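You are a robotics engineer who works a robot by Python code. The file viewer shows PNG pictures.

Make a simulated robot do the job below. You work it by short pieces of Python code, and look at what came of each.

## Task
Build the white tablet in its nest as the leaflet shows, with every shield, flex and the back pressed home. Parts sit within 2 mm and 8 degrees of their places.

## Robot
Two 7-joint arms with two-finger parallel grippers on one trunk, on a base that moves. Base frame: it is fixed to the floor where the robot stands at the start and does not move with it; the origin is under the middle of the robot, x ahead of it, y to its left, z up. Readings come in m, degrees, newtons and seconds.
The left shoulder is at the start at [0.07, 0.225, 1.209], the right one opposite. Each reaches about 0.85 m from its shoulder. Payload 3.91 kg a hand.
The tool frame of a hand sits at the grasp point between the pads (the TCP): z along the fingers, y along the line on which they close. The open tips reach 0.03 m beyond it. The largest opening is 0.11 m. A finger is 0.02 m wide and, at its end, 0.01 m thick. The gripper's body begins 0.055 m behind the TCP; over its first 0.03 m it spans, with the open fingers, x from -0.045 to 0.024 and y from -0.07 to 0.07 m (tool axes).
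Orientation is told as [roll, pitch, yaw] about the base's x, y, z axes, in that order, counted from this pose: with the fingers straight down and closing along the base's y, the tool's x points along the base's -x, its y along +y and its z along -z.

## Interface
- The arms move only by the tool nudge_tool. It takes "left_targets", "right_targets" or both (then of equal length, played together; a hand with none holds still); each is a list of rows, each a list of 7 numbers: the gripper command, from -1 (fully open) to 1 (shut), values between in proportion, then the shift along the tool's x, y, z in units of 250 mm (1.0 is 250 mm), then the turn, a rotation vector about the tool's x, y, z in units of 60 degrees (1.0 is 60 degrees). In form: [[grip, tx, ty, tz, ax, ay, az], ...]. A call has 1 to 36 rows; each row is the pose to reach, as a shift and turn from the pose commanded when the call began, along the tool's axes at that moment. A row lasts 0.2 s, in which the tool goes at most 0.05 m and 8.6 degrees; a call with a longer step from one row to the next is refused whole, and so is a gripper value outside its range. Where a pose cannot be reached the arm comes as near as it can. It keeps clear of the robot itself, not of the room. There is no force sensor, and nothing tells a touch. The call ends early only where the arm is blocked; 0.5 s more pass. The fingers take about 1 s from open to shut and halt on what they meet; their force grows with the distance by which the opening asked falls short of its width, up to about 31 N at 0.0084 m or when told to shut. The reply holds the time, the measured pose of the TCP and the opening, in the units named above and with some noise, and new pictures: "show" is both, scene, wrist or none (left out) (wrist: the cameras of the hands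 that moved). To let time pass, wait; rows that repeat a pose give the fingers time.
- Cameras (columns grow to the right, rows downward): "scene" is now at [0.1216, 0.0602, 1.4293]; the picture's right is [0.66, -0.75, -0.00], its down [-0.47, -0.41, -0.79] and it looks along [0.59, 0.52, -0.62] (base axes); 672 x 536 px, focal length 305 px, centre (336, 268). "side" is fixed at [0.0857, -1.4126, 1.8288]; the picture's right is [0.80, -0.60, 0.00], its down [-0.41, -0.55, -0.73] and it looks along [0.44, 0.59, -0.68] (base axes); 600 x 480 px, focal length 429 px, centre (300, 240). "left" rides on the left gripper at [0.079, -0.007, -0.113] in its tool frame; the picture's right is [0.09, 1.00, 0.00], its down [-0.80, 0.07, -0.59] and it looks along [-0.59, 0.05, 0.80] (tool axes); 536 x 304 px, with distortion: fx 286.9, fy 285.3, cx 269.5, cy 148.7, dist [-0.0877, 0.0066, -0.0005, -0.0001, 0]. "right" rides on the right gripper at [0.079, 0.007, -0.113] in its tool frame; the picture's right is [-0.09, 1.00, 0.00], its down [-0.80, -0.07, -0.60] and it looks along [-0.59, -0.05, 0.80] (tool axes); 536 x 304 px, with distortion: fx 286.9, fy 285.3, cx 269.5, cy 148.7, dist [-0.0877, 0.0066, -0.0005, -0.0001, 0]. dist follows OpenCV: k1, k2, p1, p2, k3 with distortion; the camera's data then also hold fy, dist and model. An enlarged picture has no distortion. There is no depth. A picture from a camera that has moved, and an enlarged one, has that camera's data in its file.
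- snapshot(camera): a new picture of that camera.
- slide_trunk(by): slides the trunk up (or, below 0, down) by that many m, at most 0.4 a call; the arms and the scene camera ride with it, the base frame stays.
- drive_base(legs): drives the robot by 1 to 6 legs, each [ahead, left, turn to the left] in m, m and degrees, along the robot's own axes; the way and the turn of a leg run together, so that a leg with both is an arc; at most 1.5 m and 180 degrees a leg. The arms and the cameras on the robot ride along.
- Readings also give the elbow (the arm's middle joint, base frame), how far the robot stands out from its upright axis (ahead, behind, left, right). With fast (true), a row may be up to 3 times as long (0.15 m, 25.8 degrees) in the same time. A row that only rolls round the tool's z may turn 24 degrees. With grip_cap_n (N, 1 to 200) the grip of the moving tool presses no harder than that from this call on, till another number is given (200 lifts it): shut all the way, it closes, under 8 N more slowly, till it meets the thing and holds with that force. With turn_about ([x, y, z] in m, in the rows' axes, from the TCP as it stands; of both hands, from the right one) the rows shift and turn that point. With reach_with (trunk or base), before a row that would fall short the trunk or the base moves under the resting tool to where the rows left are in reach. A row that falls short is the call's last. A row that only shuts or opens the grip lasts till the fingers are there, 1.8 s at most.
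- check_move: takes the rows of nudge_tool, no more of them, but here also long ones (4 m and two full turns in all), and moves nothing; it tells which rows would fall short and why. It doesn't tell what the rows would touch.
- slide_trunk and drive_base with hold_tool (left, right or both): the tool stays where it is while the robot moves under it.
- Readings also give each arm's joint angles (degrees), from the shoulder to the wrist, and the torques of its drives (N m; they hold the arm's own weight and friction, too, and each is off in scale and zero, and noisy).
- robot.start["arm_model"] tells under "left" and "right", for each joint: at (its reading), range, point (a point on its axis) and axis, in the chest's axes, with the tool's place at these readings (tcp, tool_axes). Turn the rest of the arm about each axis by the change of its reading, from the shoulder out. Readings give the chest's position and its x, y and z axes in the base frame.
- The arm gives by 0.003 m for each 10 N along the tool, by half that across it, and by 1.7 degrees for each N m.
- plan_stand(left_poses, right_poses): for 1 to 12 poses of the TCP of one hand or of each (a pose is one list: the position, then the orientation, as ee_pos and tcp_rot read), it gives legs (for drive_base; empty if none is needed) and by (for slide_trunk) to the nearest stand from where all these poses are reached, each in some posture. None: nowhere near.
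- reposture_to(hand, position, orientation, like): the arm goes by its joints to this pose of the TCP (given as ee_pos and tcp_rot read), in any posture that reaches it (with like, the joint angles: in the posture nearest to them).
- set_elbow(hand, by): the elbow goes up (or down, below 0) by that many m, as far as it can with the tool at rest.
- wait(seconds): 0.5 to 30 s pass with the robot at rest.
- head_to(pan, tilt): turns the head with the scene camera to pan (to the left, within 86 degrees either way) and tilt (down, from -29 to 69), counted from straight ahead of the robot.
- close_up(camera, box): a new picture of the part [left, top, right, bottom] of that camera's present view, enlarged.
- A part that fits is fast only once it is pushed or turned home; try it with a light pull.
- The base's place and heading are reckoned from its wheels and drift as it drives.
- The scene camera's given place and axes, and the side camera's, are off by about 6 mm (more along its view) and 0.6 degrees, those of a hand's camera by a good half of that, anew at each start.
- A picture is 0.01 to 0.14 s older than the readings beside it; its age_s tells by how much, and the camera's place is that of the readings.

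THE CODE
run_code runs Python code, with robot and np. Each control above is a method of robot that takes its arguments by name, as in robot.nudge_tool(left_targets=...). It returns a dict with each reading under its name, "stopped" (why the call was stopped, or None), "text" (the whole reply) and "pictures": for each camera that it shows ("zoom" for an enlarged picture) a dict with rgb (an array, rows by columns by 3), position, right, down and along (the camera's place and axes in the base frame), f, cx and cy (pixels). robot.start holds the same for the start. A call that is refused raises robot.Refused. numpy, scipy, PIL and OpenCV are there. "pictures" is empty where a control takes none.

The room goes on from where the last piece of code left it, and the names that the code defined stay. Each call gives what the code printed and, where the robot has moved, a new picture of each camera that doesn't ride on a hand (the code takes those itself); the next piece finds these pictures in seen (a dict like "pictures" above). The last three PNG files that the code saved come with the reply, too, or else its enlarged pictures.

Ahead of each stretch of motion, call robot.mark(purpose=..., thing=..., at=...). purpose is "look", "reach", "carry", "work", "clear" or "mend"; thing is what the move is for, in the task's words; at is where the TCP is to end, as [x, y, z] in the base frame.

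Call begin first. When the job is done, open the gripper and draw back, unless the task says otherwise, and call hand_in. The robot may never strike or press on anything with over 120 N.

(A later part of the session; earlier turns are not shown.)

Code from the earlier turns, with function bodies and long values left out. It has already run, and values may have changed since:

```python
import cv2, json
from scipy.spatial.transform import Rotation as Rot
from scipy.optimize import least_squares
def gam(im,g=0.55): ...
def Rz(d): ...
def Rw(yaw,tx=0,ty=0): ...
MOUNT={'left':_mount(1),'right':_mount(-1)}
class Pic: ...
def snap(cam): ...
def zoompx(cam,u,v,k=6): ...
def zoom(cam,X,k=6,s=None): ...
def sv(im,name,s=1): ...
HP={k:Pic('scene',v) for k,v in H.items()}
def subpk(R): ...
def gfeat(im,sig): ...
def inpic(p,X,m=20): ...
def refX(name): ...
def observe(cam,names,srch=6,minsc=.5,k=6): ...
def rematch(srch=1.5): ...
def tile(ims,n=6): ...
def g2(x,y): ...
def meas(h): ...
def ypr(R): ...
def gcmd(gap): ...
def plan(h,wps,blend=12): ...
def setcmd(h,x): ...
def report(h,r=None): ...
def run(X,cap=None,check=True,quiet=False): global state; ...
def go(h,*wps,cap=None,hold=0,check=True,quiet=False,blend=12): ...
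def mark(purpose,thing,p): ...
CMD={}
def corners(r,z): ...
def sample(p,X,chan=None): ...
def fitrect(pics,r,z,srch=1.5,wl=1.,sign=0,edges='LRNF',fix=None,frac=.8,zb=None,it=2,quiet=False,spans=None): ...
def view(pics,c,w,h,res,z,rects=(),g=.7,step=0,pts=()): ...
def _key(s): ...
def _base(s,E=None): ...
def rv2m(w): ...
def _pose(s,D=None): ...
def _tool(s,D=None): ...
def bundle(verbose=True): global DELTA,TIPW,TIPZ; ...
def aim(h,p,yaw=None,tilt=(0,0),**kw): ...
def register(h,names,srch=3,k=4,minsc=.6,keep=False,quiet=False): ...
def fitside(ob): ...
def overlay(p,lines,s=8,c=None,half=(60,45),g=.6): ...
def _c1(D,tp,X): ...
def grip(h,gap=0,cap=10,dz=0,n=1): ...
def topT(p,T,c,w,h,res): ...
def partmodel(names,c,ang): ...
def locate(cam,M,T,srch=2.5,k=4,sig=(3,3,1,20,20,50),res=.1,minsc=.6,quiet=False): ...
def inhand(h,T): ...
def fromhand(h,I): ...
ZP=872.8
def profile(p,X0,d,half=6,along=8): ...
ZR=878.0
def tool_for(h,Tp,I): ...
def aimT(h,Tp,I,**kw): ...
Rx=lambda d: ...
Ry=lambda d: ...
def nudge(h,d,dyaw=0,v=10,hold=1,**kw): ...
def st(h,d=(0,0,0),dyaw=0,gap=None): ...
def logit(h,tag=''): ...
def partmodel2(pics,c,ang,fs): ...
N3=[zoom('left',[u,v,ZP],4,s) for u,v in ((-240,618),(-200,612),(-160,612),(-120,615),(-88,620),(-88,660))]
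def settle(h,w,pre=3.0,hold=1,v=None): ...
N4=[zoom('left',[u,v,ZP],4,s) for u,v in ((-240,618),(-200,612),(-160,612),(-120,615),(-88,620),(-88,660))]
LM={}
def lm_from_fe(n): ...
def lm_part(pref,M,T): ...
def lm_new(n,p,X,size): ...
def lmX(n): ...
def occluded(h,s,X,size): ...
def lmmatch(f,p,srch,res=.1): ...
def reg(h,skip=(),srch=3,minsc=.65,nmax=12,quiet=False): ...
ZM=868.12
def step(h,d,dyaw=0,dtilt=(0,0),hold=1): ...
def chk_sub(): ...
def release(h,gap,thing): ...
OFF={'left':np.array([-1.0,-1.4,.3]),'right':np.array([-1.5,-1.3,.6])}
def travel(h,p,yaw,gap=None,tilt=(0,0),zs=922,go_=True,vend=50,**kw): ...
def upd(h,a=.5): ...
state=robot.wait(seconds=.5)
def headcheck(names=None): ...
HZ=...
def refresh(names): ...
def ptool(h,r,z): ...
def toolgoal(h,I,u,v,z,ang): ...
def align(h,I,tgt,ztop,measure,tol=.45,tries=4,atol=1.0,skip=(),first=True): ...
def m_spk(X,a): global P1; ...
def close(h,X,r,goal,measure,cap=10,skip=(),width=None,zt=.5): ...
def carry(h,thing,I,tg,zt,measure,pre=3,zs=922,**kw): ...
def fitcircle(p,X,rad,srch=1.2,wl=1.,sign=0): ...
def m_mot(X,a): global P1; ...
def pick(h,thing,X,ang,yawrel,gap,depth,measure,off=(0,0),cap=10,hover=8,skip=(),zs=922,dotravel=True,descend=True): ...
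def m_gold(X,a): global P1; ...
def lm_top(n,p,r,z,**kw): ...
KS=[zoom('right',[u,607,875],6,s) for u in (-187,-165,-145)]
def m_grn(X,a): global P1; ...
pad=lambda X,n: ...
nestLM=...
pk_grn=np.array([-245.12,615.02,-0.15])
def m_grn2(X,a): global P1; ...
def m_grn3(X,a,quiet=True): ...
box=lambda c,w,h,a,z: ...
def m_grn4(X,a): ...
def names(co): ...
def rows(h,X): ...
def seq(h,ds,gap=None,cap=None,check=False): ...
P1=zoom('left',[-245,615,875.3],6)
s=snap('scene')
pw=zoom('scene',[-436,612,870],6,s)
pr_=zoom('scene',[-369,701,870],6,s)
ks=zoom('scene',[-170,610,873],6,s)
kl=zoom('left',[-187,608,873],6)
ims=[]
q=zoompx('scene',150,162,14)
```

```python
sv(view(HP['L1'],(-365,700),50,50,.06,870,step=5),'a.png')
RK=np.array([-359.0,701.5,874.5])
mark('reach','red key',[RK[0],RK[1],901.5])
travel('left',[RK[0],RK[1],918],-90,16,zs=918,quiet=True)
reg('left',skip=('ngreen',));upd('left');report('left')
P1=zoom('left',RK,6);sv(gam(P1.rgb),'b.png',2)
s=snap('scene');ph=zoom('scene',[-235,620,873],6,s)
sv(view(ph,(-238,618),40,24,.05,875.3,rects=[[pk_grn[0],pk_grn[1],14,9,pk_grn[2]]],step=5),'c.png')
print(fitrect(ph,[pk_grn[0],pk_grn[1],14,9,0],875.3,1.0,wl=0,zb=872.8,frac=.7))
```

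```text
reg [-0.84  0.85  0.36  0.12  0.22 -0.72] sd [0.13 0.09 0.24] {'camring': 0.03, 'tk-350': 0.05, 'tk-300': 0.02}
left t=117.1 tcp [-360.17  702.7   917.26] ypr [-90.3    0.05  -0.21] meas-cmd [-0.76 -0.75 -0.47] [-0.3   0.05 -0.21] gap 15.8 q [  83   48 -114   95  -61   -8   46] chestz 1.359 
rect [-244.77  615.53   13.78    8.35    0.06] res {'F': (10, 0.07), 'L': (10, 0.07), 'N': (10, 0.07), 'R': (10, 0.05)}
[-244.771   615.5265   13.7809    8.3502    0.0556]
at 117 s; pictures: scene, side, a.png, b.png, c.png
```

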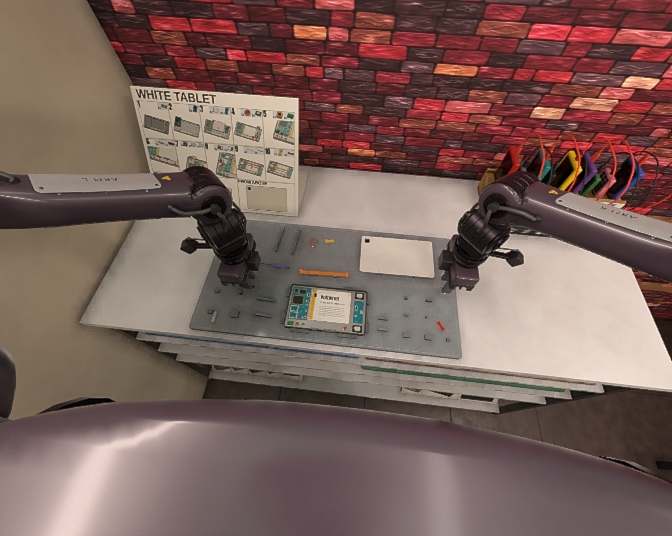

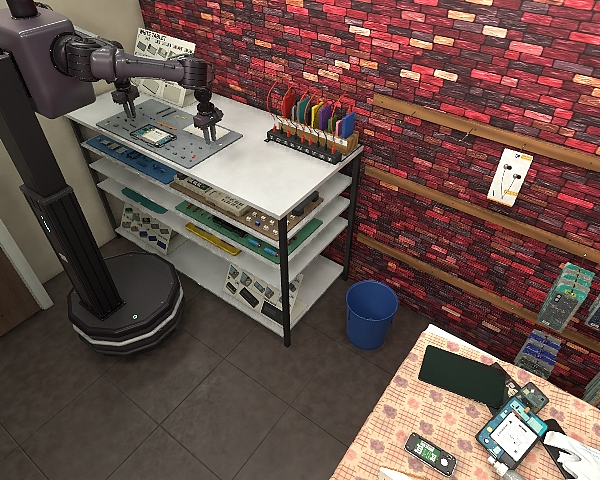

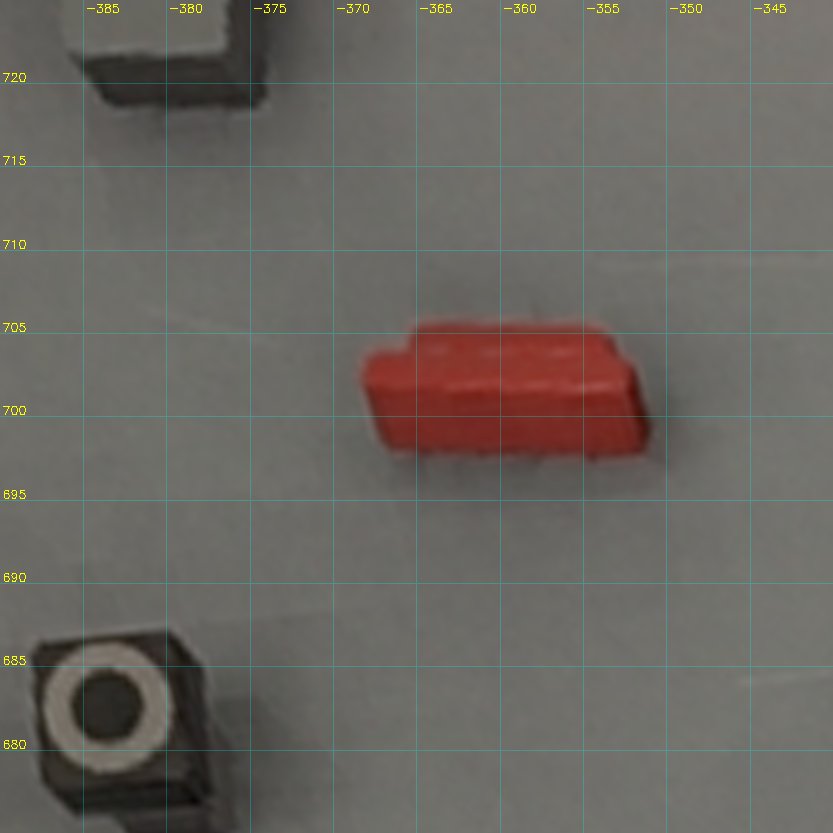

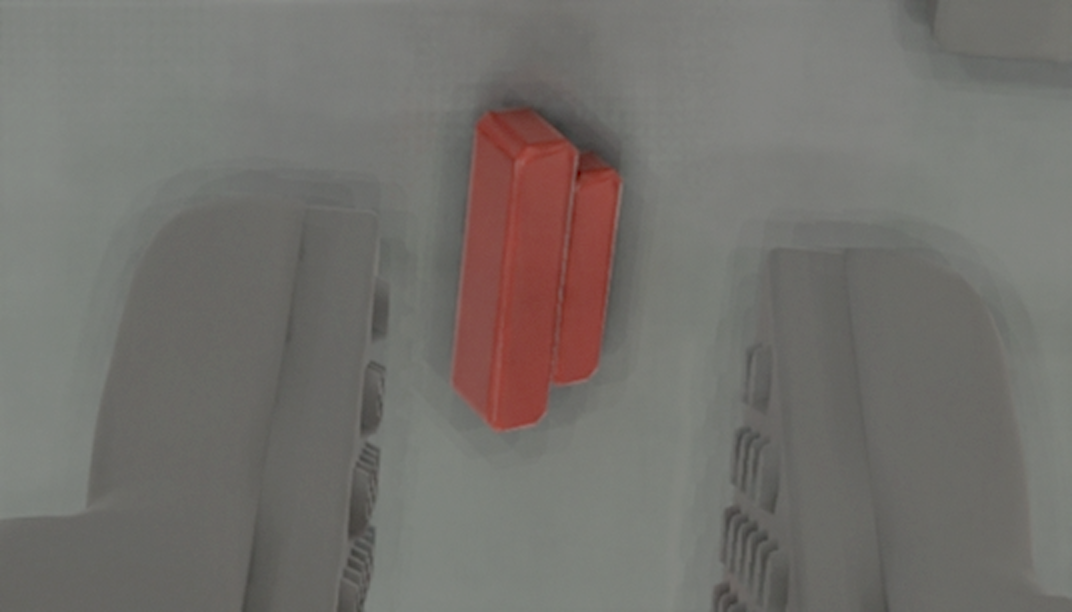

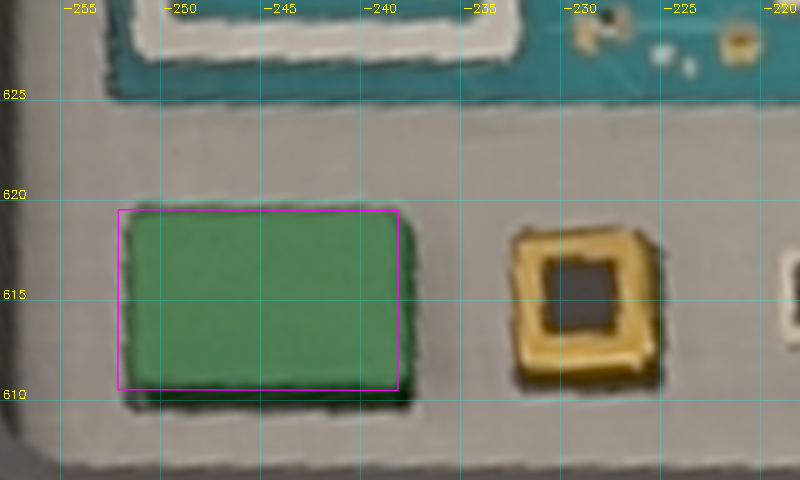

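```python
PK=P1;hp=HP['L1']
def keypts(q):
    u,v,a,L,l,T_,H,B,z0,z1=q;th=np.arctan2(z0,B);R=Rz(a)@Rot.from_euler('x',-th).as_matrix()
    return (lambda x,y,z: np.array([u,v,ZM])+R@np.array([x,y-T_,z])),np.degrees(th)
ob=[((-1,'L',0,0),(473,118)),((-1,'L','T',0),(533,106)),((-1,'L',0,'H'),(516,158)),((-1,'L','T','H'),(580,148)),((1,'L',0,0),(451,391)),((1,'L',0,'H'),(494,435)),((1,'L','T','H'),(547,423)),
((-1,'l','B','z1'),(624,175)),((-1,'l','T','z1'),(576,183)),((-1,'l','B','z0'),(597,150)),((1,'l','B','z1'),(597,380)),((1,'l','T','z1'),(552,388))]
def res(q):
    F,th=keypts(q);u,v,a,L,l,T_,H,B,z0,z1=q;D={'L':L,'l':l,0:0,'T':T_,'B':T_+B,'H':H,'z0':z0,'z1':z1};r=[]
    for (sx,ln,y,z),px in ob: r+=list((PK.proj(F(sx*D[ln]/2,D[y],D[z]))[0]-(np.array(px)+.5)/2+.5)/10/.15)
    for (y,z),vv in[((0,0),697.8),((0,'H'),701.85),(('B','z1'),705.6)]:
        r.append((hp.onz(*hp.proj(F(0,D[y],D[z]))[0],870)[1]-vv)/.12)
    for (sx,ln,y,z),uu in[((-1,'L',0,'H'),-368.3),((1,'L',0,0),-350.9)]:
        r.append((hp.onz(*hp.proj(F(sx*D[ln]/2,D[y],D[z]))[0],870)[0]-uu)/.15)
    return np.array(r)
so=least_squares(res,[-359,701,0,16,12,3,6,3,1.5,4.5]);qk=so.x;F,th=keypts(qk);print(qk.round(2),th,np.round(so.fun,1))
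u_,v_,a_,L_,l_,T_,H_,B_,z0_,z1_=qk
for nm,(y,z) in dict(backbot=(0,0),backtop=(0,H_),fronttop=(T_,H_),btop=(T_+B_,z1_),bbot=(T_+B_,z0_)).items(): print(nm,F(0,y,z).round(2))
def keylines(F,L,l,T_,H,B,z0,z1):
    out=[]
    for ln,ys,zs,col in[(L,(0,T_),(0,H),(0,255,0)),(l,(T_,T_+B),(z0,z1),(255,255,0))]:
        for sx in(-1,1): out.append(([F(sx*ln/2,y,z) for y,z in[(ys[0],zs[0]),(ys[1],zs[0]),(ys[1],zs[1]),(ys[0],zs[1]),(ys[0],zs[0])]],col))
        for y in ys:
            for z in zs: out.append(([F(-ln/2,y,z),F(ln/2,y,z)],col))
    return out
sv(overlay(PK,keylines(F,*qk[3:]),s=5,c=F(0,3,3),half=(70,95)),'a.png')
sv(overlay(hp,keylines(F,*qk[3:]),s=14,c=F(0,3,3),half=(32,22)),'b.png')
```

```text
[-358.95  700.64   -0.81   15.65   11.65    3.37    4.6     2.85    1.63    4.45] 29.79547392127347 [ 0.7 -0.4  0.5  0.7  1.1 -0.7 -0.3 -0.4  0.1  0.8 -0.4  0.1  0.9  0.4 -0.2 -0.1 -0.7 -0.1 -0.5  0.3  0.9  0.  -0.   0.4 -1.5 -0.1 -0.   0.7 -1.3]
backbot [-358.99  697.71  869.79]
backtop [-358.96  700.    873.78]
fronttop [-358.91  702.92  872.11]
btop [-358.88  705.32  870.57]
bbot [-358.9   703.92  868.12]
at 117 s; pictures: a.png, b.png
```

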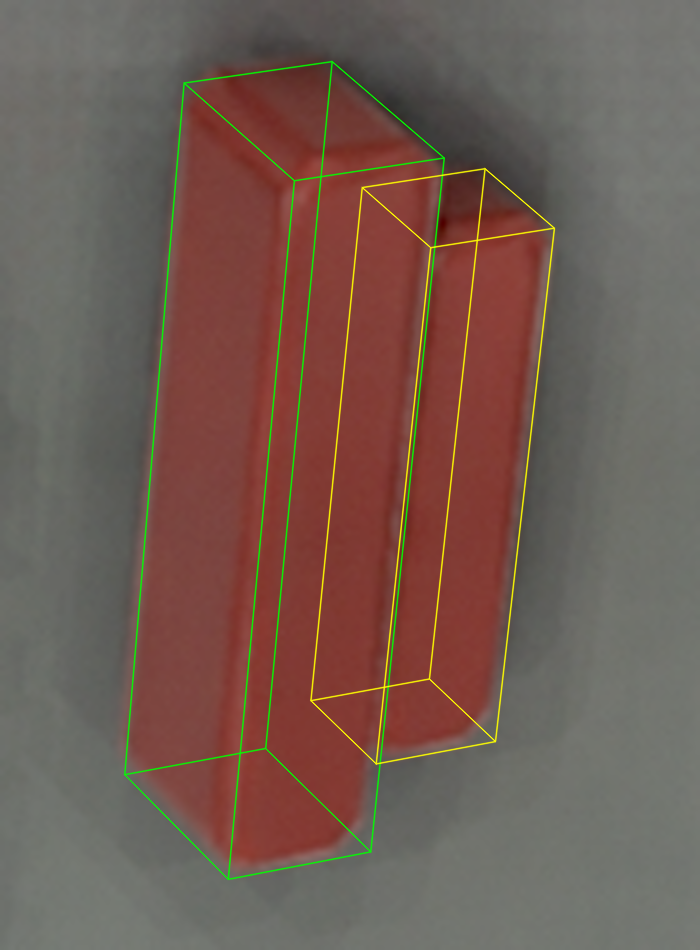

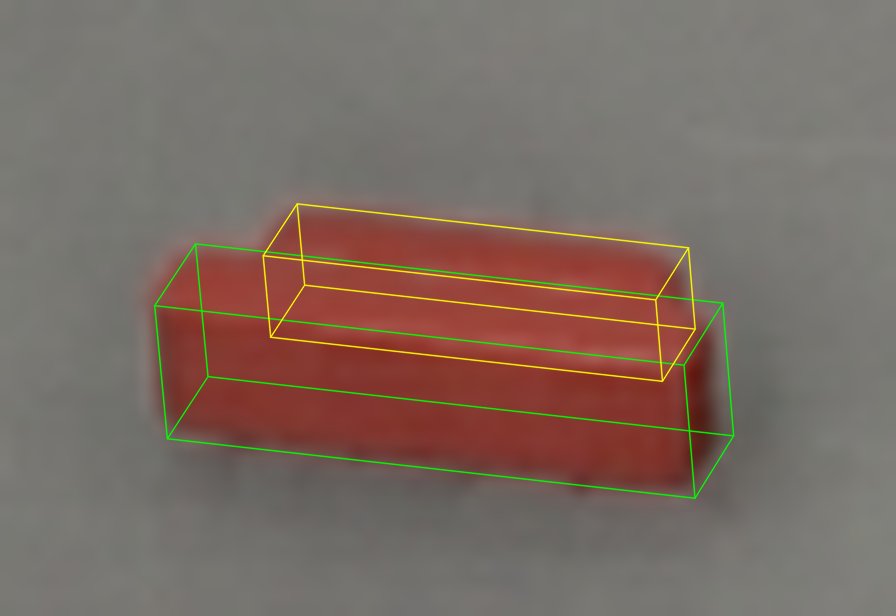

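```python
from scipy.spatial import ConvexHull
def cbox(x,y,z,ch=.3):
    P=[]
    for i in(0,1):
        for j in(0,1):
            for k in(0,1):
                c=np.array([x[i],y[j],z[k]],float);sg=np.array([1-2*i,1-2*j,1-2*k])*ch
                for m in range(3): d=sg.astype(float).copy();d[m]=0;P.append(c+d)
    return np.array(P)
def hidden(p,X,m=.5):
    """points hidden by this camera's own fingers"""
    if p.cam not in MOUNT: return np.zeros(len(X),bool)
    x,R=p.tool();o=R.T@(p.pose()[1]-x);g=getattr(p,'gap',state[p.cam+'_finger_gap']*1000)/2;Y=(X-x)@R
    P=o+np.linspace(.55,1,150)[:,None,None]*(Y-o)[None]
    return ((np.abs(P[...,0])<10+m)&(np.abs(P[...,1])>g-m)&(np.abs(P[...,1])<g+np.where(P[...,2]>8,10.5,17))&(P[...,2]<30+m)).any(0)
def silpts(p,solids,T,ds=.4,m=.5):
    H=[]
    for S in solids:
        q=p.proj(S@T[0].T+T[1]);h=ConvexHull(q);H.append((S,q,h))
    xs=[];ns=[]
    for i,(S,q,h) in enumerate(H):
        V=h.vertices
        for a,b in zip(V,np.roll(V,-1)):
            n=int(np.linalg.norm(S[a]-S[b])/ds)
            if n<2: continue
            t=(np.arange(n)+.5)/n;x=S[a]+t[:,None]*(S[b]-S[a]);d=q[b]-q[a];nr=np.array([d[1],-d[0]])/np.linalg.norm(d);px=p.proj(x@T[0].T+T[1]);ok=np.ones(n,bool)
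            for j,(_,_,h2) in enumerate(H):
                if j!=i: ok&=(px@h2.equations[:,:2].T+h2.equations[:,2]).max(1)>1.5
            ok&=~hidden(p,x@T[0].T+T[1],m)
            xs+=list(x[ok]);ns+=[nr]*int(ok.sum())
    return np.array(xs),np.array(ns)
def fitsil(pics,solids,T,sig=(3,3,.05,5,5,60),srch=1.2,w=(1,1,1),it=3,quiet=False,m=.5,sign=0):
    """pose of a part from its outline; sig: priors for shift (mm) and turn (mrad), work axes"""
    if isinstance(pics,Pic): pics=[pics]
    T0=T;e=np.zeros(6);mk=lambda e:(rv2m(e[3:]/1000)@T0[0],T0[1]+e[:3])
    for k in range(it):
        ob=[]
        for p in pics:
            x,nr=silpts(p,solids,T,m=m);px=p.proj(x@T[0].T+T[1]);sc=p.f/np.linalg.norm(T[1]-p.tg);d=np.arange(-srch,srch,.04)
            q=(px[:,None]+d[None,:,None]*sc*nr[:,None]).astype(np.float32)
            if not hasattr(p,'lab'): p.lab=cv2.cvtColor(p.rgb.astype(np.float32)/255,cv2.COLOR_RGB2Lab)
            v=cv2.remap(p.lab,q[...,0],q[...,1],cv2.INTER_LINEAR);g=cv2.GaussianBlur(np.gradient(v,axis=1),(9,1),2)*np.array(w,np.float32)
            G=-sign*g.sum(-1) if sign else np.linalg.norm(g,axis=-1);j=G.argmax(1);ok=(j>0)&(j<len(d)-1)&(px>2).all(1)&(px<np.array(p.rgb.shape[1::-1])-3).all(1)
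            ob.append((p,x[ok],nr[ok],q[np.arange(len(j)),j][ok],sc))
        def rs(e):
            R,t=mk(e);return np.concatenate([((p.proj(x@R.T+t)-q)*nr).sum(1)/sc/.1 for p,x,nr,q,sc in ob]+[e/np.array(sig)])
        so=least_squares(rs,e,loss='cauchy' if k else 'soft_l1');e=so.x;T=mk(e);srch=max(.45,srch/2)
    if not quiet: print('sil',T[1].round(2),'zyx',Rot.from_matrix(T[0]).as_euler('ZYX',degrees=True).round(2),'n',len(so.fun)-6,'med',round(float(np.median(np.abs(so.fun[:-6])))*.1,3))
    return T
def silshow(p,solids,T,s=4,half=(120,110),extra=()):
    L=[]
    for S in solids:
        X=S@T[0].T+T[1];V=ConvexHull(p.proj(X)).vertices;L.append((X[np.r_[V,V[0]]],(0,255,0)))
    c=p.proj(T[1])[0];H_,W_=p.rgb.shape[:2];c=np.clip(c,half,(W_-half[0],H_-half[1]))
    return overlay(p,L+list(extra),s=s,c=p.onz(*c,T[1][2]),half=half)
# key frame: x along, y toward the button, origin at the flange's front bottom edge
def keysol(L,T_=3.2,H=4.6,B=3.0,z0=1.6,z1=4.4,ch=.3): return [cbox((-L/2,L/2),(-T_,0),(0,H),ch),cbox((-L/2+2,L/2-2),(-.3,B),(z0,z1),ch)]
Tk0=(Rz(-.81)@Rx(-29),np.array([-358.95,700.64,ZM]))
from itertools import product
def silcost(pics,sol,T):
    T=fitsil(pics,sol,T,sig=(3,3,.15,60,2,60),w=(.2,1,1),quiet=True);r=[]
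    for p in pics:
        x,nr=silpts(p,sol,T);px=p.proj(x@T[0].T+T[1]);sc=p.f/np.linalg.norm(T[1]-p.tg);d=np.arange(-.5,.5,.02);q=(px[:,None]+d[None,:,None]*sc*nr[:,None]).astype(np.float32)
        v=cv2.remap(p.lab,q[...,0],q[...,1],cv2.INTER_LINEAR);g=cv2.GaussianBlur(np.gradient(v,axis=1),(15,1),4)*np.array((.2,1,1),np.float32);r+=list(d[np.linalg.norm(g,axis=-1).argmax(1)])
    return np.mean(np.minimum(np.abs(r),.25)),T
best=[]
for T_,H,B,z1 in product((3.0,3.2,3.5),(4.5,4.8,5.1),(2.7,3.0),(4.0,4.5)):
    cst,T=silcost([PK,hp],keysol(16,T_,H,B,1.6,z1),Tk0);best.append((round(cst,3),T_,H,B,z1,round(Rot.from_matrix(T[0]).as_euler('ZYX',degrees=True)[2],1),T[1].round(2)))
best.sort(key=lambda b:b[0]);[print(b) for b in best[:6]]
b=best[0];solR=keysol(16,b[1],b[2],b[3],1.6,b[4]);TR=silcost([PK,hp],solR,Tk0)[1];sv(silshow(PK,solR,TR),'a.png')
```

```text
(np.float64(0.097), 3.2, 4.8, 3.0, 4.5, np.float64(-29.5), array([-359.15,  700.44,  868.21]))
(np.float64(0.099), 3.5, 4.5, 2.7, 4.5, np.float64(-29.7), array([-359.15,  700.66,  868.2 ]))
(np.float64(0.103), 3.2, 4.5, 3.0, 4.5, np.float64(-31.1), array([-359.17,  700.38,  868.37]))
(np.float64(0.104), 3.5, 4.5, 3.0, 4.5, np.float64(-33.5), array([-359.12,  700.42,  868.28]))
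(np.float64(0.105), 3.5, 4.8, 3.0, 4.5, np.float64(-31.2), array([-359.13,  700.54,  868.07]))
(np.float64(0.107), 3.5, 4.8, 2.7, 4.5, np.float64(-29.2), array([-359.16,  700.7 ,  868.12]))
at 117 s; pictures: a.png
```

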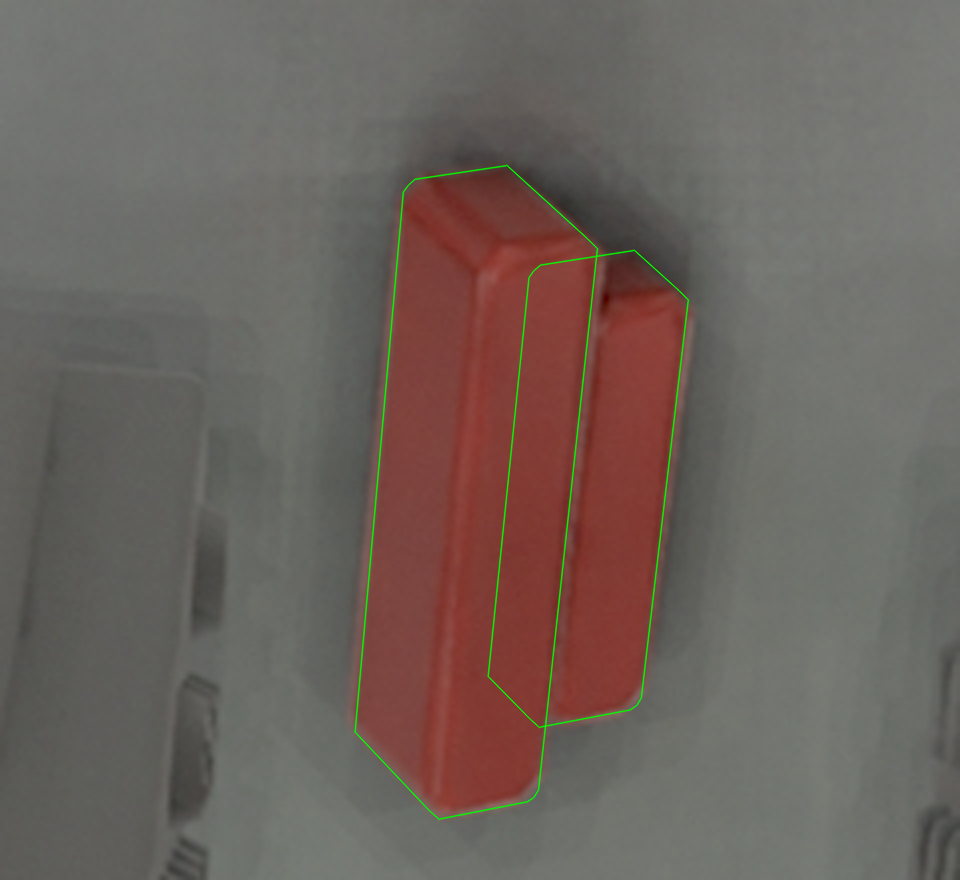

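```python
def keygoal(T,y=-.5,z=2.1,back=0): return T[0]@np.array([0,y-9.85,z+29.9+back])+T[1]
aR=Rot.from_matrix(TR[0]).as_euler('ZYX',degrees=True)[0];print(aR,keygoal(TR),(Rw(aR,0,29.5).T@TR[0]).round(2))
mark('reach','red key',keygoal(TR))
X=plan('left',[dict(p=keygoal(TR,back=17)-OFF['left'],yaw=aR-20,tilt=(0,24),gap=22),dict(p=keygoal(TR,back=7)-OFF['left'],yaw=aR,tilt=(0,29.5),v=40)])
run({'left':np.vstack([X,X[-1:]])},quiet=True)
reg('left',skip=('ngreen',));report('left')
P1=zoom('left',TR[1],6);T1=fitsil(P1,solR,TR,sig=(2,2,.3,20,2,20),w=(.2,1,1))
x,R=meas('left');print('corner in key',T1[0].T@(x+R@[-9.85,0,29.9]-T1[1]))
sv(silshow(P1,solR,T1,s=3,half=(200,130)),'a.png');sv(gam(snap('left').rgb),'b.png',2)
```

```text
-0.9615836075474662 [-358.4047  707.177   901.1522] [[-0.01 -1.    0.  ]
 [-1.    0.01 -0.02]
 [ 0.02 -0.   -1.  ]]
reg [-0.04 -0.62 -0.03 -0.13 -0.07  1.81] sd [0.11 0.06 0.09] {'camring': 0.09, 'rcard': 0.02, 'mchipS': 0.45, 'mchipL': 0.27, 'mconn1': 0.01, 'mconn2': 0.2}
left t=121.6 tcp [-358.2   710.87  906.42] ypr [-1.13  0.08 29.51] meas-cmd [-0.14 -1.1  -0.92] [-0.17  0.08  0.01] gap 23.9 q [  80   20 -125   53  -79   31  120] chestz 1.362 
sil [-359.36  700.47  868.27] zyx [ -1.52   1.04 -31.19] n 114 med 0.066
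corner in key [ 0.8353 -0.1284  8.4518]
at 122 s; pictures: scene, side, a.png, b.png
```

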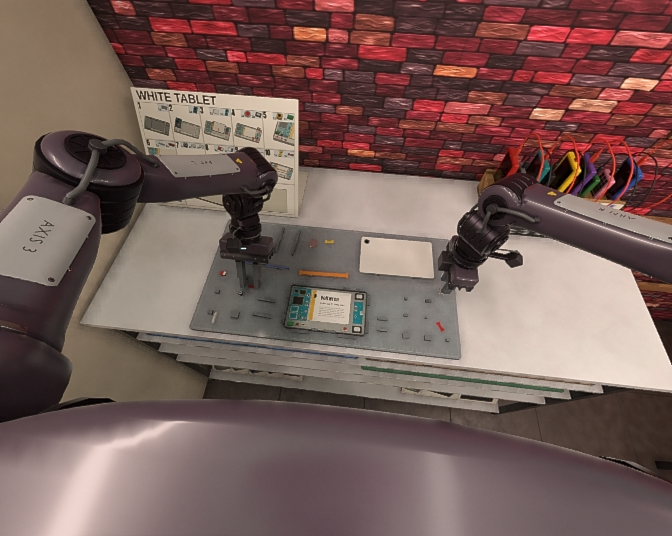

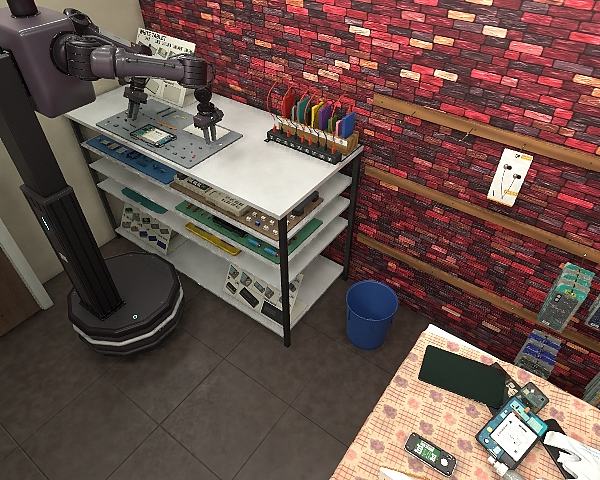

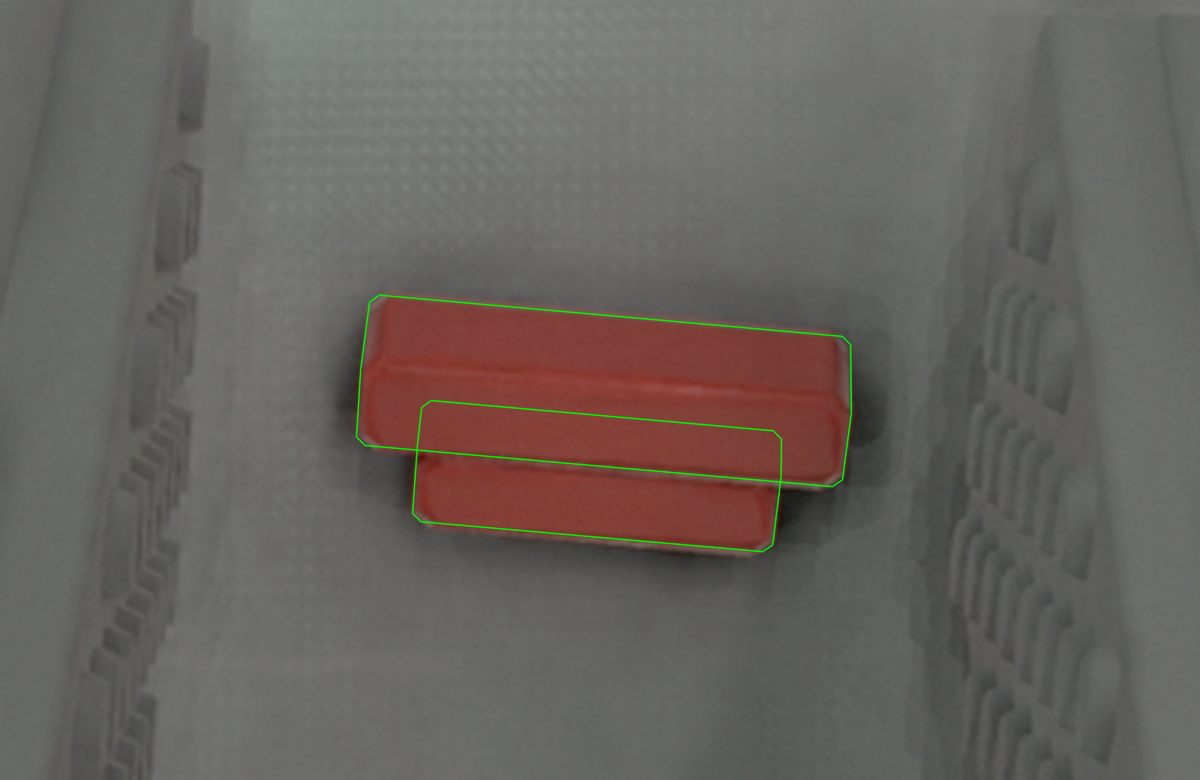

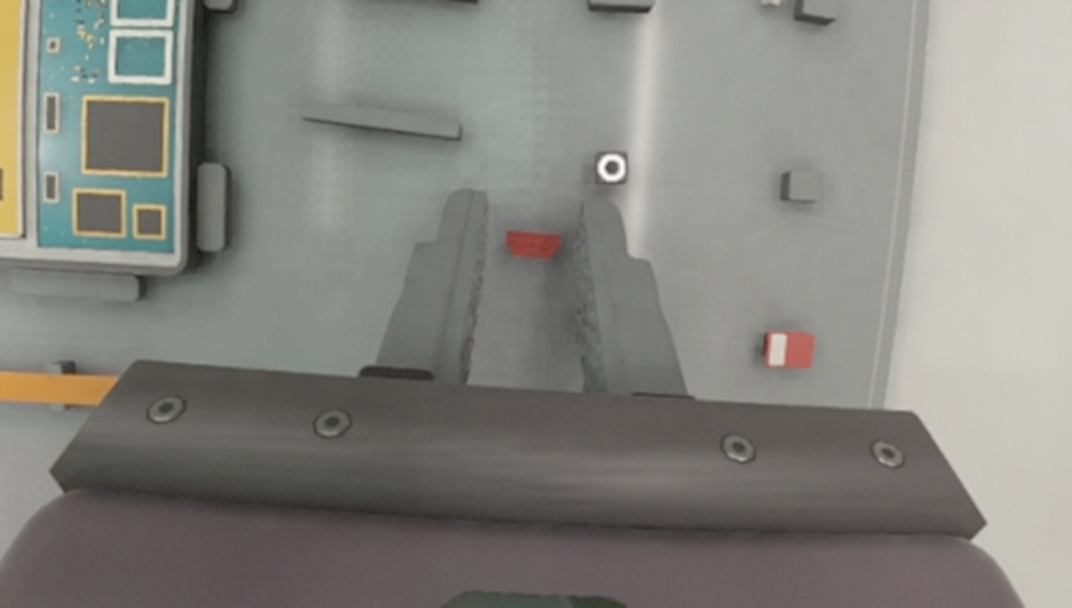

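```python
def fitsil(pics,solids,T,sig=(3,3,.05,5,5,60),srch=1.2,w=(1,1,1),it=3,quiet=False,m=.5,sign=0):
    if isinstance(pics,Pic): pics=[pics]
    T0=T;e=np.zeros(6);mk=lambda e:(rv2m(e[3:]/1000)@T0[0],T0[1]+e[:3])
    for k in range(it):
        ob=[]
        for p in pics:
            x,nr=silpts(p,solids,T,m=m)
            if not len(x): continue
            px=p.proj(x@T[0].T+T[1]);sc=p.f/np.linalg.norm(T[1]-p.tg);d=np.arange(-srch,srch,.03)
            q=(px[:,None]+d[None,:,None]*sc*nr[:,None]).astype(np.float32)
            if not hasattr(p,'lab'): p.lab=cv2.cvtColor(p.rgb.astype(np.float32)/255,cv2.COLOR_RGB2Lab)
            v=cv2.remap(p.lab,q[...,0],q[...,1],cv2.INTER_LINEAR);g=cv2.GaussianBlur(np.gradient(v,axis=1),(13,1),3)*np.array(w,np.float32)
            G=-sign*g.sum(-1) if sign else np.linalg.norm(g,axis=-1);j=G.argmax(1);ok=(j>0)&(j<len(d)-1)&(px>2).all(1)&(px<np.array(p.rgb.shape[1::-1])-3).all(1)
            ob.append((p,x[ok],nr[ok],q[np.arange(len(j)),j][ok],sc))
        def dat(e):
            R,t=mk(e);return np.concatenate([((p.proj(x@R.T+t)-q)*nr).sum(1)/sc for p,x,nr,q,sc in ob])
        for _ in range(8):
            r0=dat(e);J=np.stack([(dat(e+np.eye(6)[i]*.01)-r0)/.01 for i in range(6)],1);W=1/(1+(r0/(.15 if k else .4))**2)/.25**2;Pm=np.diag(1/np.array(sig,float)**2)
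            e=e-np.linalg.solve(J.T@(J*W[:,None])+Pm,J.T@(W*r0)+Pm@e)
        T=mk(e);srch=max(.45,srch/2)
    if not quiet: print('sil',T[1].round(2),'zyx',eul(T).round(2),'n',len(r0),'med',round(float(np.median(np.abs(r0))),3))
    return T
def eul(T): return Rot.from_matrix(T[0]).as_euler('ZYX',degrees=True)
PK.gap=15.8;P1.gap=23.9;PK2=P1
TR=fitsil([PK,hp,PK2],solR,Tk0,sig=(2,2,.1,60,1,60),w=(.2,1,1))
T1=fitsil([PK2],solR,TR,sig=(2,2,.05,2,1,20),w=(.2,1,1))
def corner(h,T): x,R=meas(h);return T[0].T@(x+R@[-9.85,0,29.9]-T[1])
print(corner('left',T1))
upd('left',.7)
g=keygoal(T1,y=-.6,z=2.2);d=g-OFF['left']-CMD['left']['p'];print(d,OFF['left'])
dy=eul(T1)[0]-ypr(meas('left')[1])[0];dy=dy if abs(dy)>.5 else 0
seq('left',[np.r_[d*.5,dy],np.r_[d,dy],np.r_[d,dy]])
reg('left',skip=('ngreen',),quiet=True);report('left')
P1=zoom('left',TR[1],6);T1=fitsil(P1,solR,TR,sig=(2,2,.05,2,1,20),w=(.2,1,1));print('corner',corner('left',T1))
sv(silshow(P1,solR,T1,s=3,half=(200,130)),'a.png')
```

```text
sil [-359.22  700.49  868.22] zyx [ -1.3  -0.  -29.1] n 315 med 0.092
sil [-359.28  700.55  868.22] zyx [ -1.43  -0.   -29.1 ] n 115 med 0.061
[0.903  0.0853 8.4374]
[-0.9153 -3.7597 -5.3202] [-0.1505 -1.173  -0.6753]
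left t=123.0 tcp [-359.87  707.61  901.02] ypr [-1.11 -0.06 29.78] meas-cmd [-0.9 -0.6 -1. ] [-0.15 -0.06  0.28] gap 21.6 q [  80   20 -125   53  -78   31  120] chestz 1.362 
sil [-359.24  700.47  868.22] zyx [ -1.38  -0.   -29.1 ] n 107 med 0.063
corner [-0.8011 -0.2453  2.1088]
at 123 s; pictures: scene, side, a.png
```

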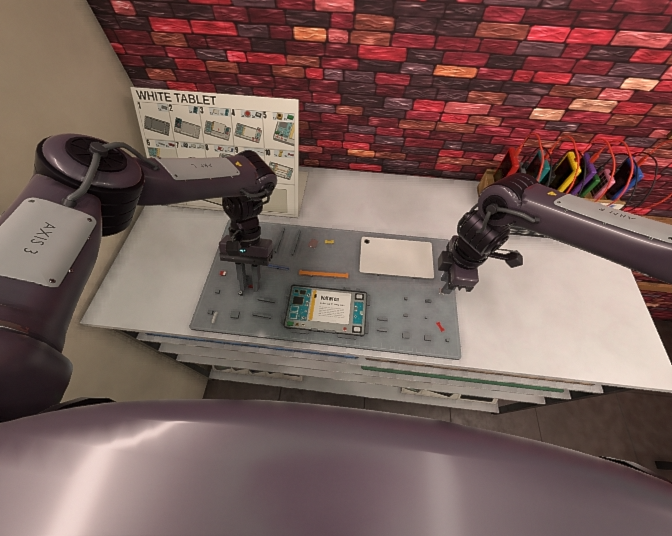

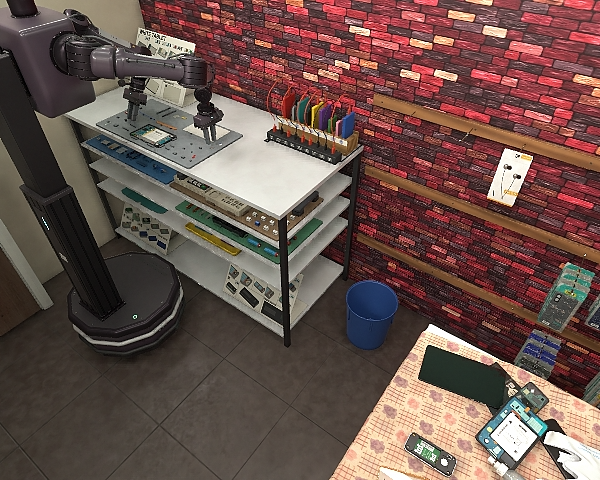

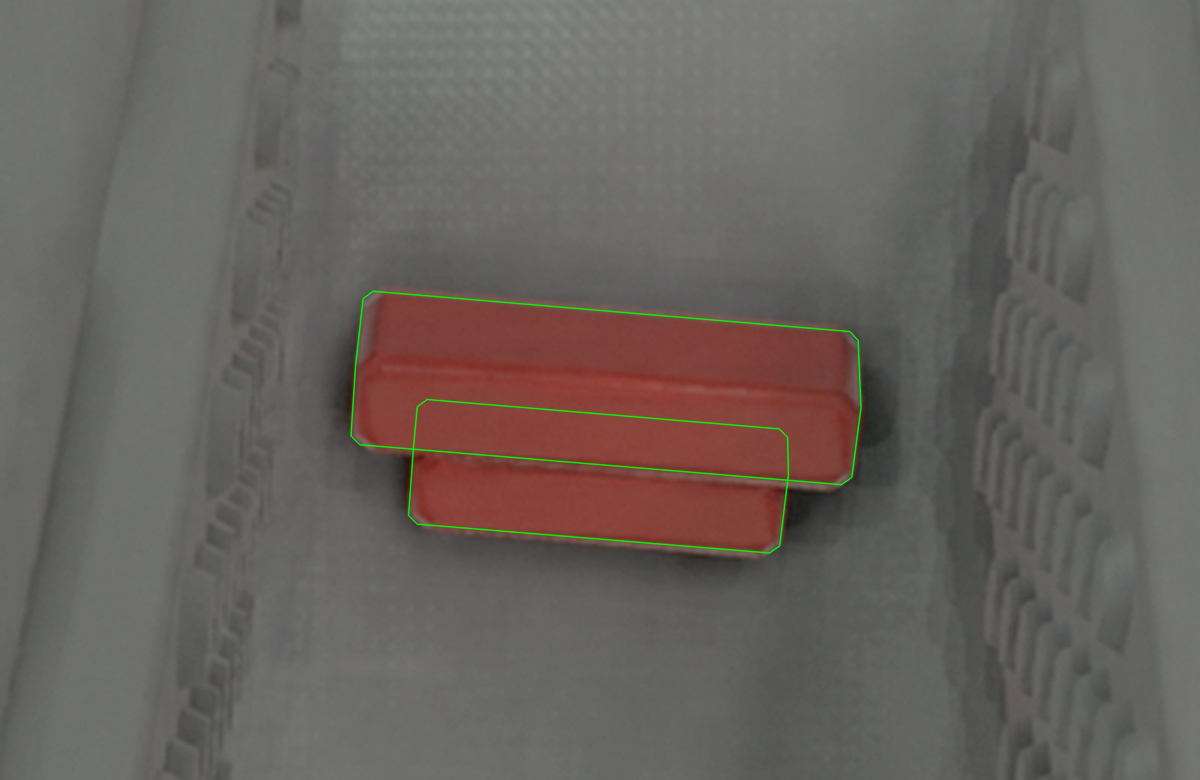

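```python
grip('left',0,8)
reg('left',skip=('ngreen',),quiet=True);report('left')
P1=zoom('left',TR[1],6);T1=fitsil(P1,solR,T1,sig=(2,2,.1,50,5,40),w=(.2,1,1));print('corner',corner('left',T1))
IR=inhand('left',T1);print(IR[1].round(2),Rot.from_matrix(IR[0]).as_euler('ZYX',degrees=True))
sv(silshow(P1,solR,T1,s=3,half=(200,130)),'a.png')
```

```text
left t=124.0 tcp [-358.77  707.14  901.8 ] ypr [-1.24 -0.05 29.36] meas-cmd [ 0.2  -1.07 -0.22] [-0.28 -0.05 -0.14] gap 15.8 q [  80   20 -125   54  -78   30  120] chestz 1.362 
left t=124.0 tcp [-359.44  707.2   901.31] ypr [-1.2  -0.04 29.44] meas-cmd [-0.47 -1.   -0.71] [-0.24 -0.04 -0.06] gap 15.8 q [  80   20 -125   54  -78   30  120] chestz 1.362 
sil [-359.53  700.31  868.23] zyx [ -1.32  -0.03 -30.14] n 81 med 0.09
corner [-0.0785 -0.4356  2.2928]
[-10.26  -0.08  32.2 ] [-89.8846   0.0097 179.3079]
at 124 s; pictures: scene, side, a.png
```

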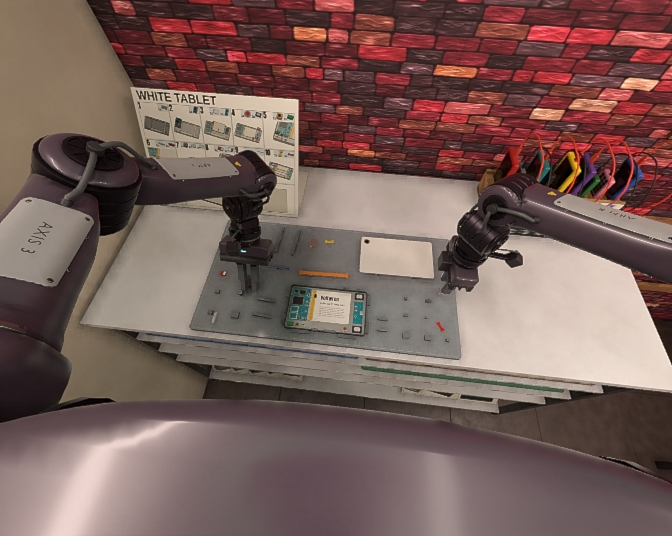

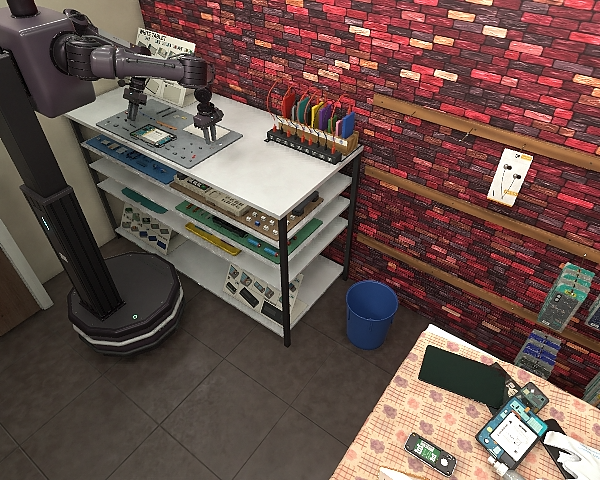

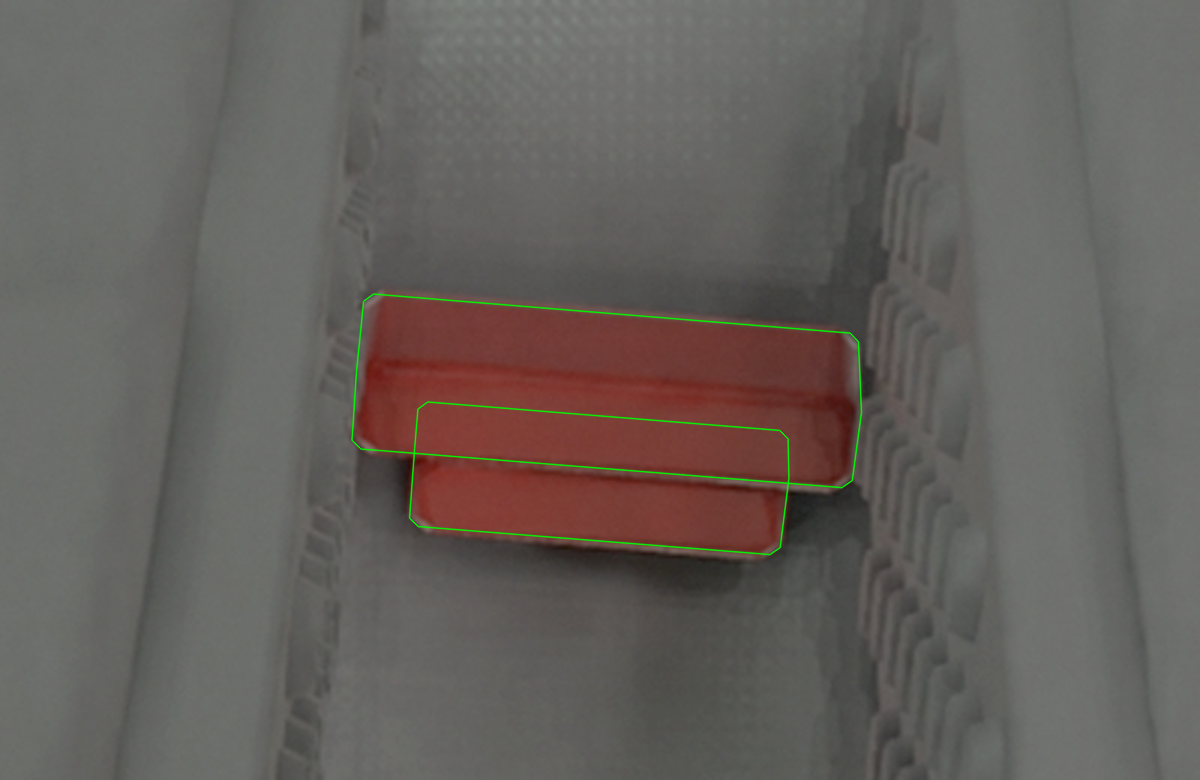

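```python
LM.pop('ngreen',None);nestLM.remove('ngreen')
headcheck(nestLM);refresh(nestLM)
s=snap('scene');ks=zoom('scene',[-170,612,873],6,s)
lm_new('grn',zoom('scene',[-240,615,875],6,s),[-244.8,615.3,875.3],(15.5,10.5));nestLM.append('grn')
for nm,uc,hw in[('red',-187,11),('white',-151,17)]:
    print(nm,'pocket u',profile(ks,(uc,608.8,ZP),(1,0,0),hw,.4))
    print(nm,'notch u',profile(ks,(uc,605.3,ZR),(1,0,0),hw,.4))
    for du in(-.45*hw,.45*hw): print(nm,'back v',profile(ks,(uc+du,610,ZP),(0,1,0),1.5,2))
for uc in(-210,-172,-128): print('rim',uc,profile(ks,(uc,605.5,ZR),(0,1,0),2.5,4))
print('bat',profile(ks,(-187,628,875.1),(0,1,0),2.5,8),profile(ks,(-150,628,875.1),(0,1,0),2.5,8))
```

```text
{'nconn': (0.97, (0.1, -0.1)), 'batf0': (0.97, (0.0, -0.1)), 'batf1': (0.98, (0.0, -0.1)), 'batf2': (0.91, (0.0, -0.1)), 'batf3': (0.91, (0.0, -0.1)), 'batf4': (0.97, (0.0, -0.1)), 'mchipS': (0.95, (0.0, -0.1)), 'mconn1': (0.92, (0.0, -0.1)), 'mconn2': (0.85, (0.1, -0.1)), 'mconn4': (0.72, (0.1, -0.1)), 'mslots': (0.89, (0.0, -0.1)), 'mchipL': (0.96, (0.1, -0.1)), 'subf0': (0.91, (0.0, -0.1)), 'subf1': (0.85, (0.0, -0.1)), 'subf2': (0.94, (0.0, -0.1)), 'subf3': (0.8, (0.0, -0.1)), 'spk1': (0.99, (0.0, -0.1)), 'spk2': (0.94, (0.0, -0.1)), 'mot': (0.74, (0.1, -0.1)), 'blkA': (0.96, (-0.0, -0.1)), 'blkB': (0.98, (-0.0, -0.1)), 'goldin': (0.86, (0.1, -0.1))}
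red pocket u [(-195.85, -10.4), (-195.45, -27.6), (-193.9, 5.0), (-186.55, 2.0), (-183.15, 1.5), (-179.0, 10.3), (-178.65, 15.7)]
red notch u [(-195.05, -2.6), (-193.3, 12.1), (-192.9, 13.6), (-192.55, 4.2), (-187.1, -1.6), (-180.5, -14.6), (-180.1, -6.5), (-178.75, 2.5), (-178.4, 5.5), (-177.2, 2.6), (-176.8, 3.9)]
red back v [(609.3, -10.7), (610.15, 29.8)]
red back v [(609.35, -10.6), (610.1, 31.3), (611.1, -2.3)]
white pocket u [(-165.4, -22.6), (-164.5, 2.1), (-163.5, 1.5), (-157.1, 1.9), (-155.65, -1.5), (-143.6, -2.1), (-143.3, -2.1), (-136.75, 19.3)]
white notch u [(-166.35, 1.7), (-166.0, 2.6), (-165.6, -1.8), (-165.2, -7.4), (-163.9, 2.1), (-163.1, 12.2), (-162.7, 5.5), (-138.4, -10.5), (-138.0, -4.5), (-137.05, 4.8), (-136.7, 6.9)]
white back v [(609.3, -10.7), (610.1, 30.0)]
white back v [(609.3, -9.5), (610.05, 26.9)]
rim -210 [(603.7, 17.8), (605.7, 30.6), (606.65, -2.0)]
rim -172 [(603.65, 12.8), (605.65, 32.6), (606.95, -2.0)]
rim -128 [(603.55, 19.4), (605.55, 29.1)]
bat [(626.45, -15.2), (627.3, 39.2), (628.35, -1.5)] [(626.35, -13.3), (627.2, 39.9), (628.3, -1.6)]
at 124 s; pictures: 1949_zoom.png, 1951_zoom.png, 1952_zoom.png
```

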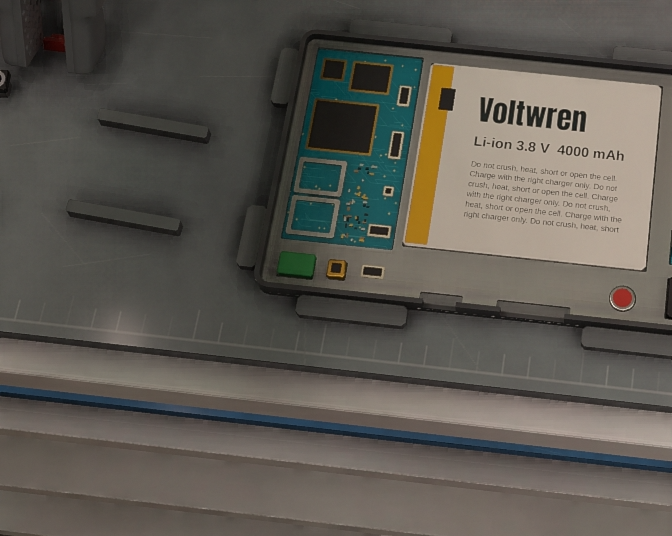

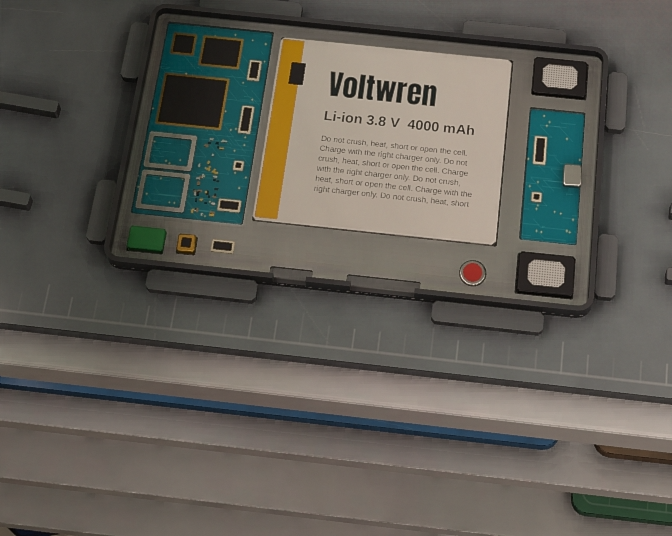

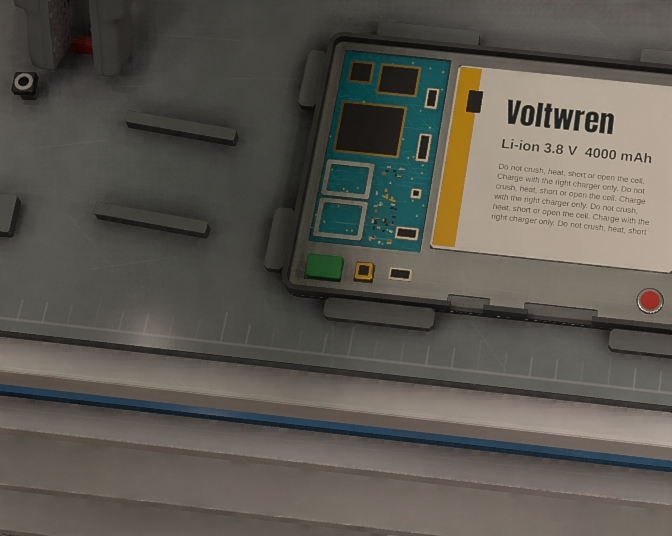

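```python
def keyT(u,z,v=606.45,a=-.1): return (Rz(180+a),np.array([u,v,z]))
def tool_at(T,I,yaw0):
    R=T[0]@I[0].T;x=T[1]-R@I[1];y=ypr(R);y[0]=yaw0+(y[0]-yaw0+180)%360-180;return x,y
xg,yg=tool_at(keyT(-187.08,872.3),IR,-180);print(xg,yg)
mark('carry','red key',xg)
OFF['left']=np.array([0,-1.4,.2]);c=CMD['left']
X=plan('left',[dict(p=c['p']+[0,4,14],v=60),dict(p=[-280,670,932],yaw=-90,tilt=(0,10)),dict(p=xg+[0,0,18]-OFF['left'],yaw=yg[0],tilt=(0,0)),dict(p=xg+[0,0,6.5]-OFF['left'],v=40)])
run({'left':np.vstack([X,X[-1:]])},quiet=True)
def seekey(sol,I,h='left',w=(.2,1,1),**kw):
    global P1
    reg(h,quiet=True);upd(h);report(h);T=fromhand(h,I);P1=zoom(h,T[1]+[0,0,2],6 if sol[0][:,0].max()<10 else 5)
    T=fitsil(P1,sol,T,sig=(.5,.5,.1,25,5,20),w=w,srch=.8,**kw);return T
T1=seekey(solR,IR);print(inhand('left',T1)[1].round(2))
pkR=[-187.08,608.15];sv(silshow(P1,solR,T1,s=3,half=(200,130),extra=[(box(pkR,16.75,3.9,-.1,ZP),(0,255,255)),([[-193.3,603.65,ZR],[-193.3,605.65,ZR],[-200,605.65,ZR]],(255,0,255)),([[-180.5,603.65,ZR],[-180.5,605.65,ZR],[-174,605.65,ZR]],(255,0,255))]),'a.png')
```

```text
[-187.0078  617.0959  904.3716] [-179.9846   -0.0083   -0.6921]
left t=130.5 tcp [-187.23  616.7   909.3 ] ypr [-180.      0.03   -0.28] meas-cmd [-0.22 -1.79 -1.37] [-0.02  0.03 -0.28] gap 15.8 q [  90   19 -127  106  -54  -10   -6] chestz 1.355 
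sil [-187.31  606.26  877.17] zyx [179.84  -0.04  -0.69] n 81 med 0.092
[-10.29  -0.06  32.18]
at 131 s; pictures: scene, side, a.png
```

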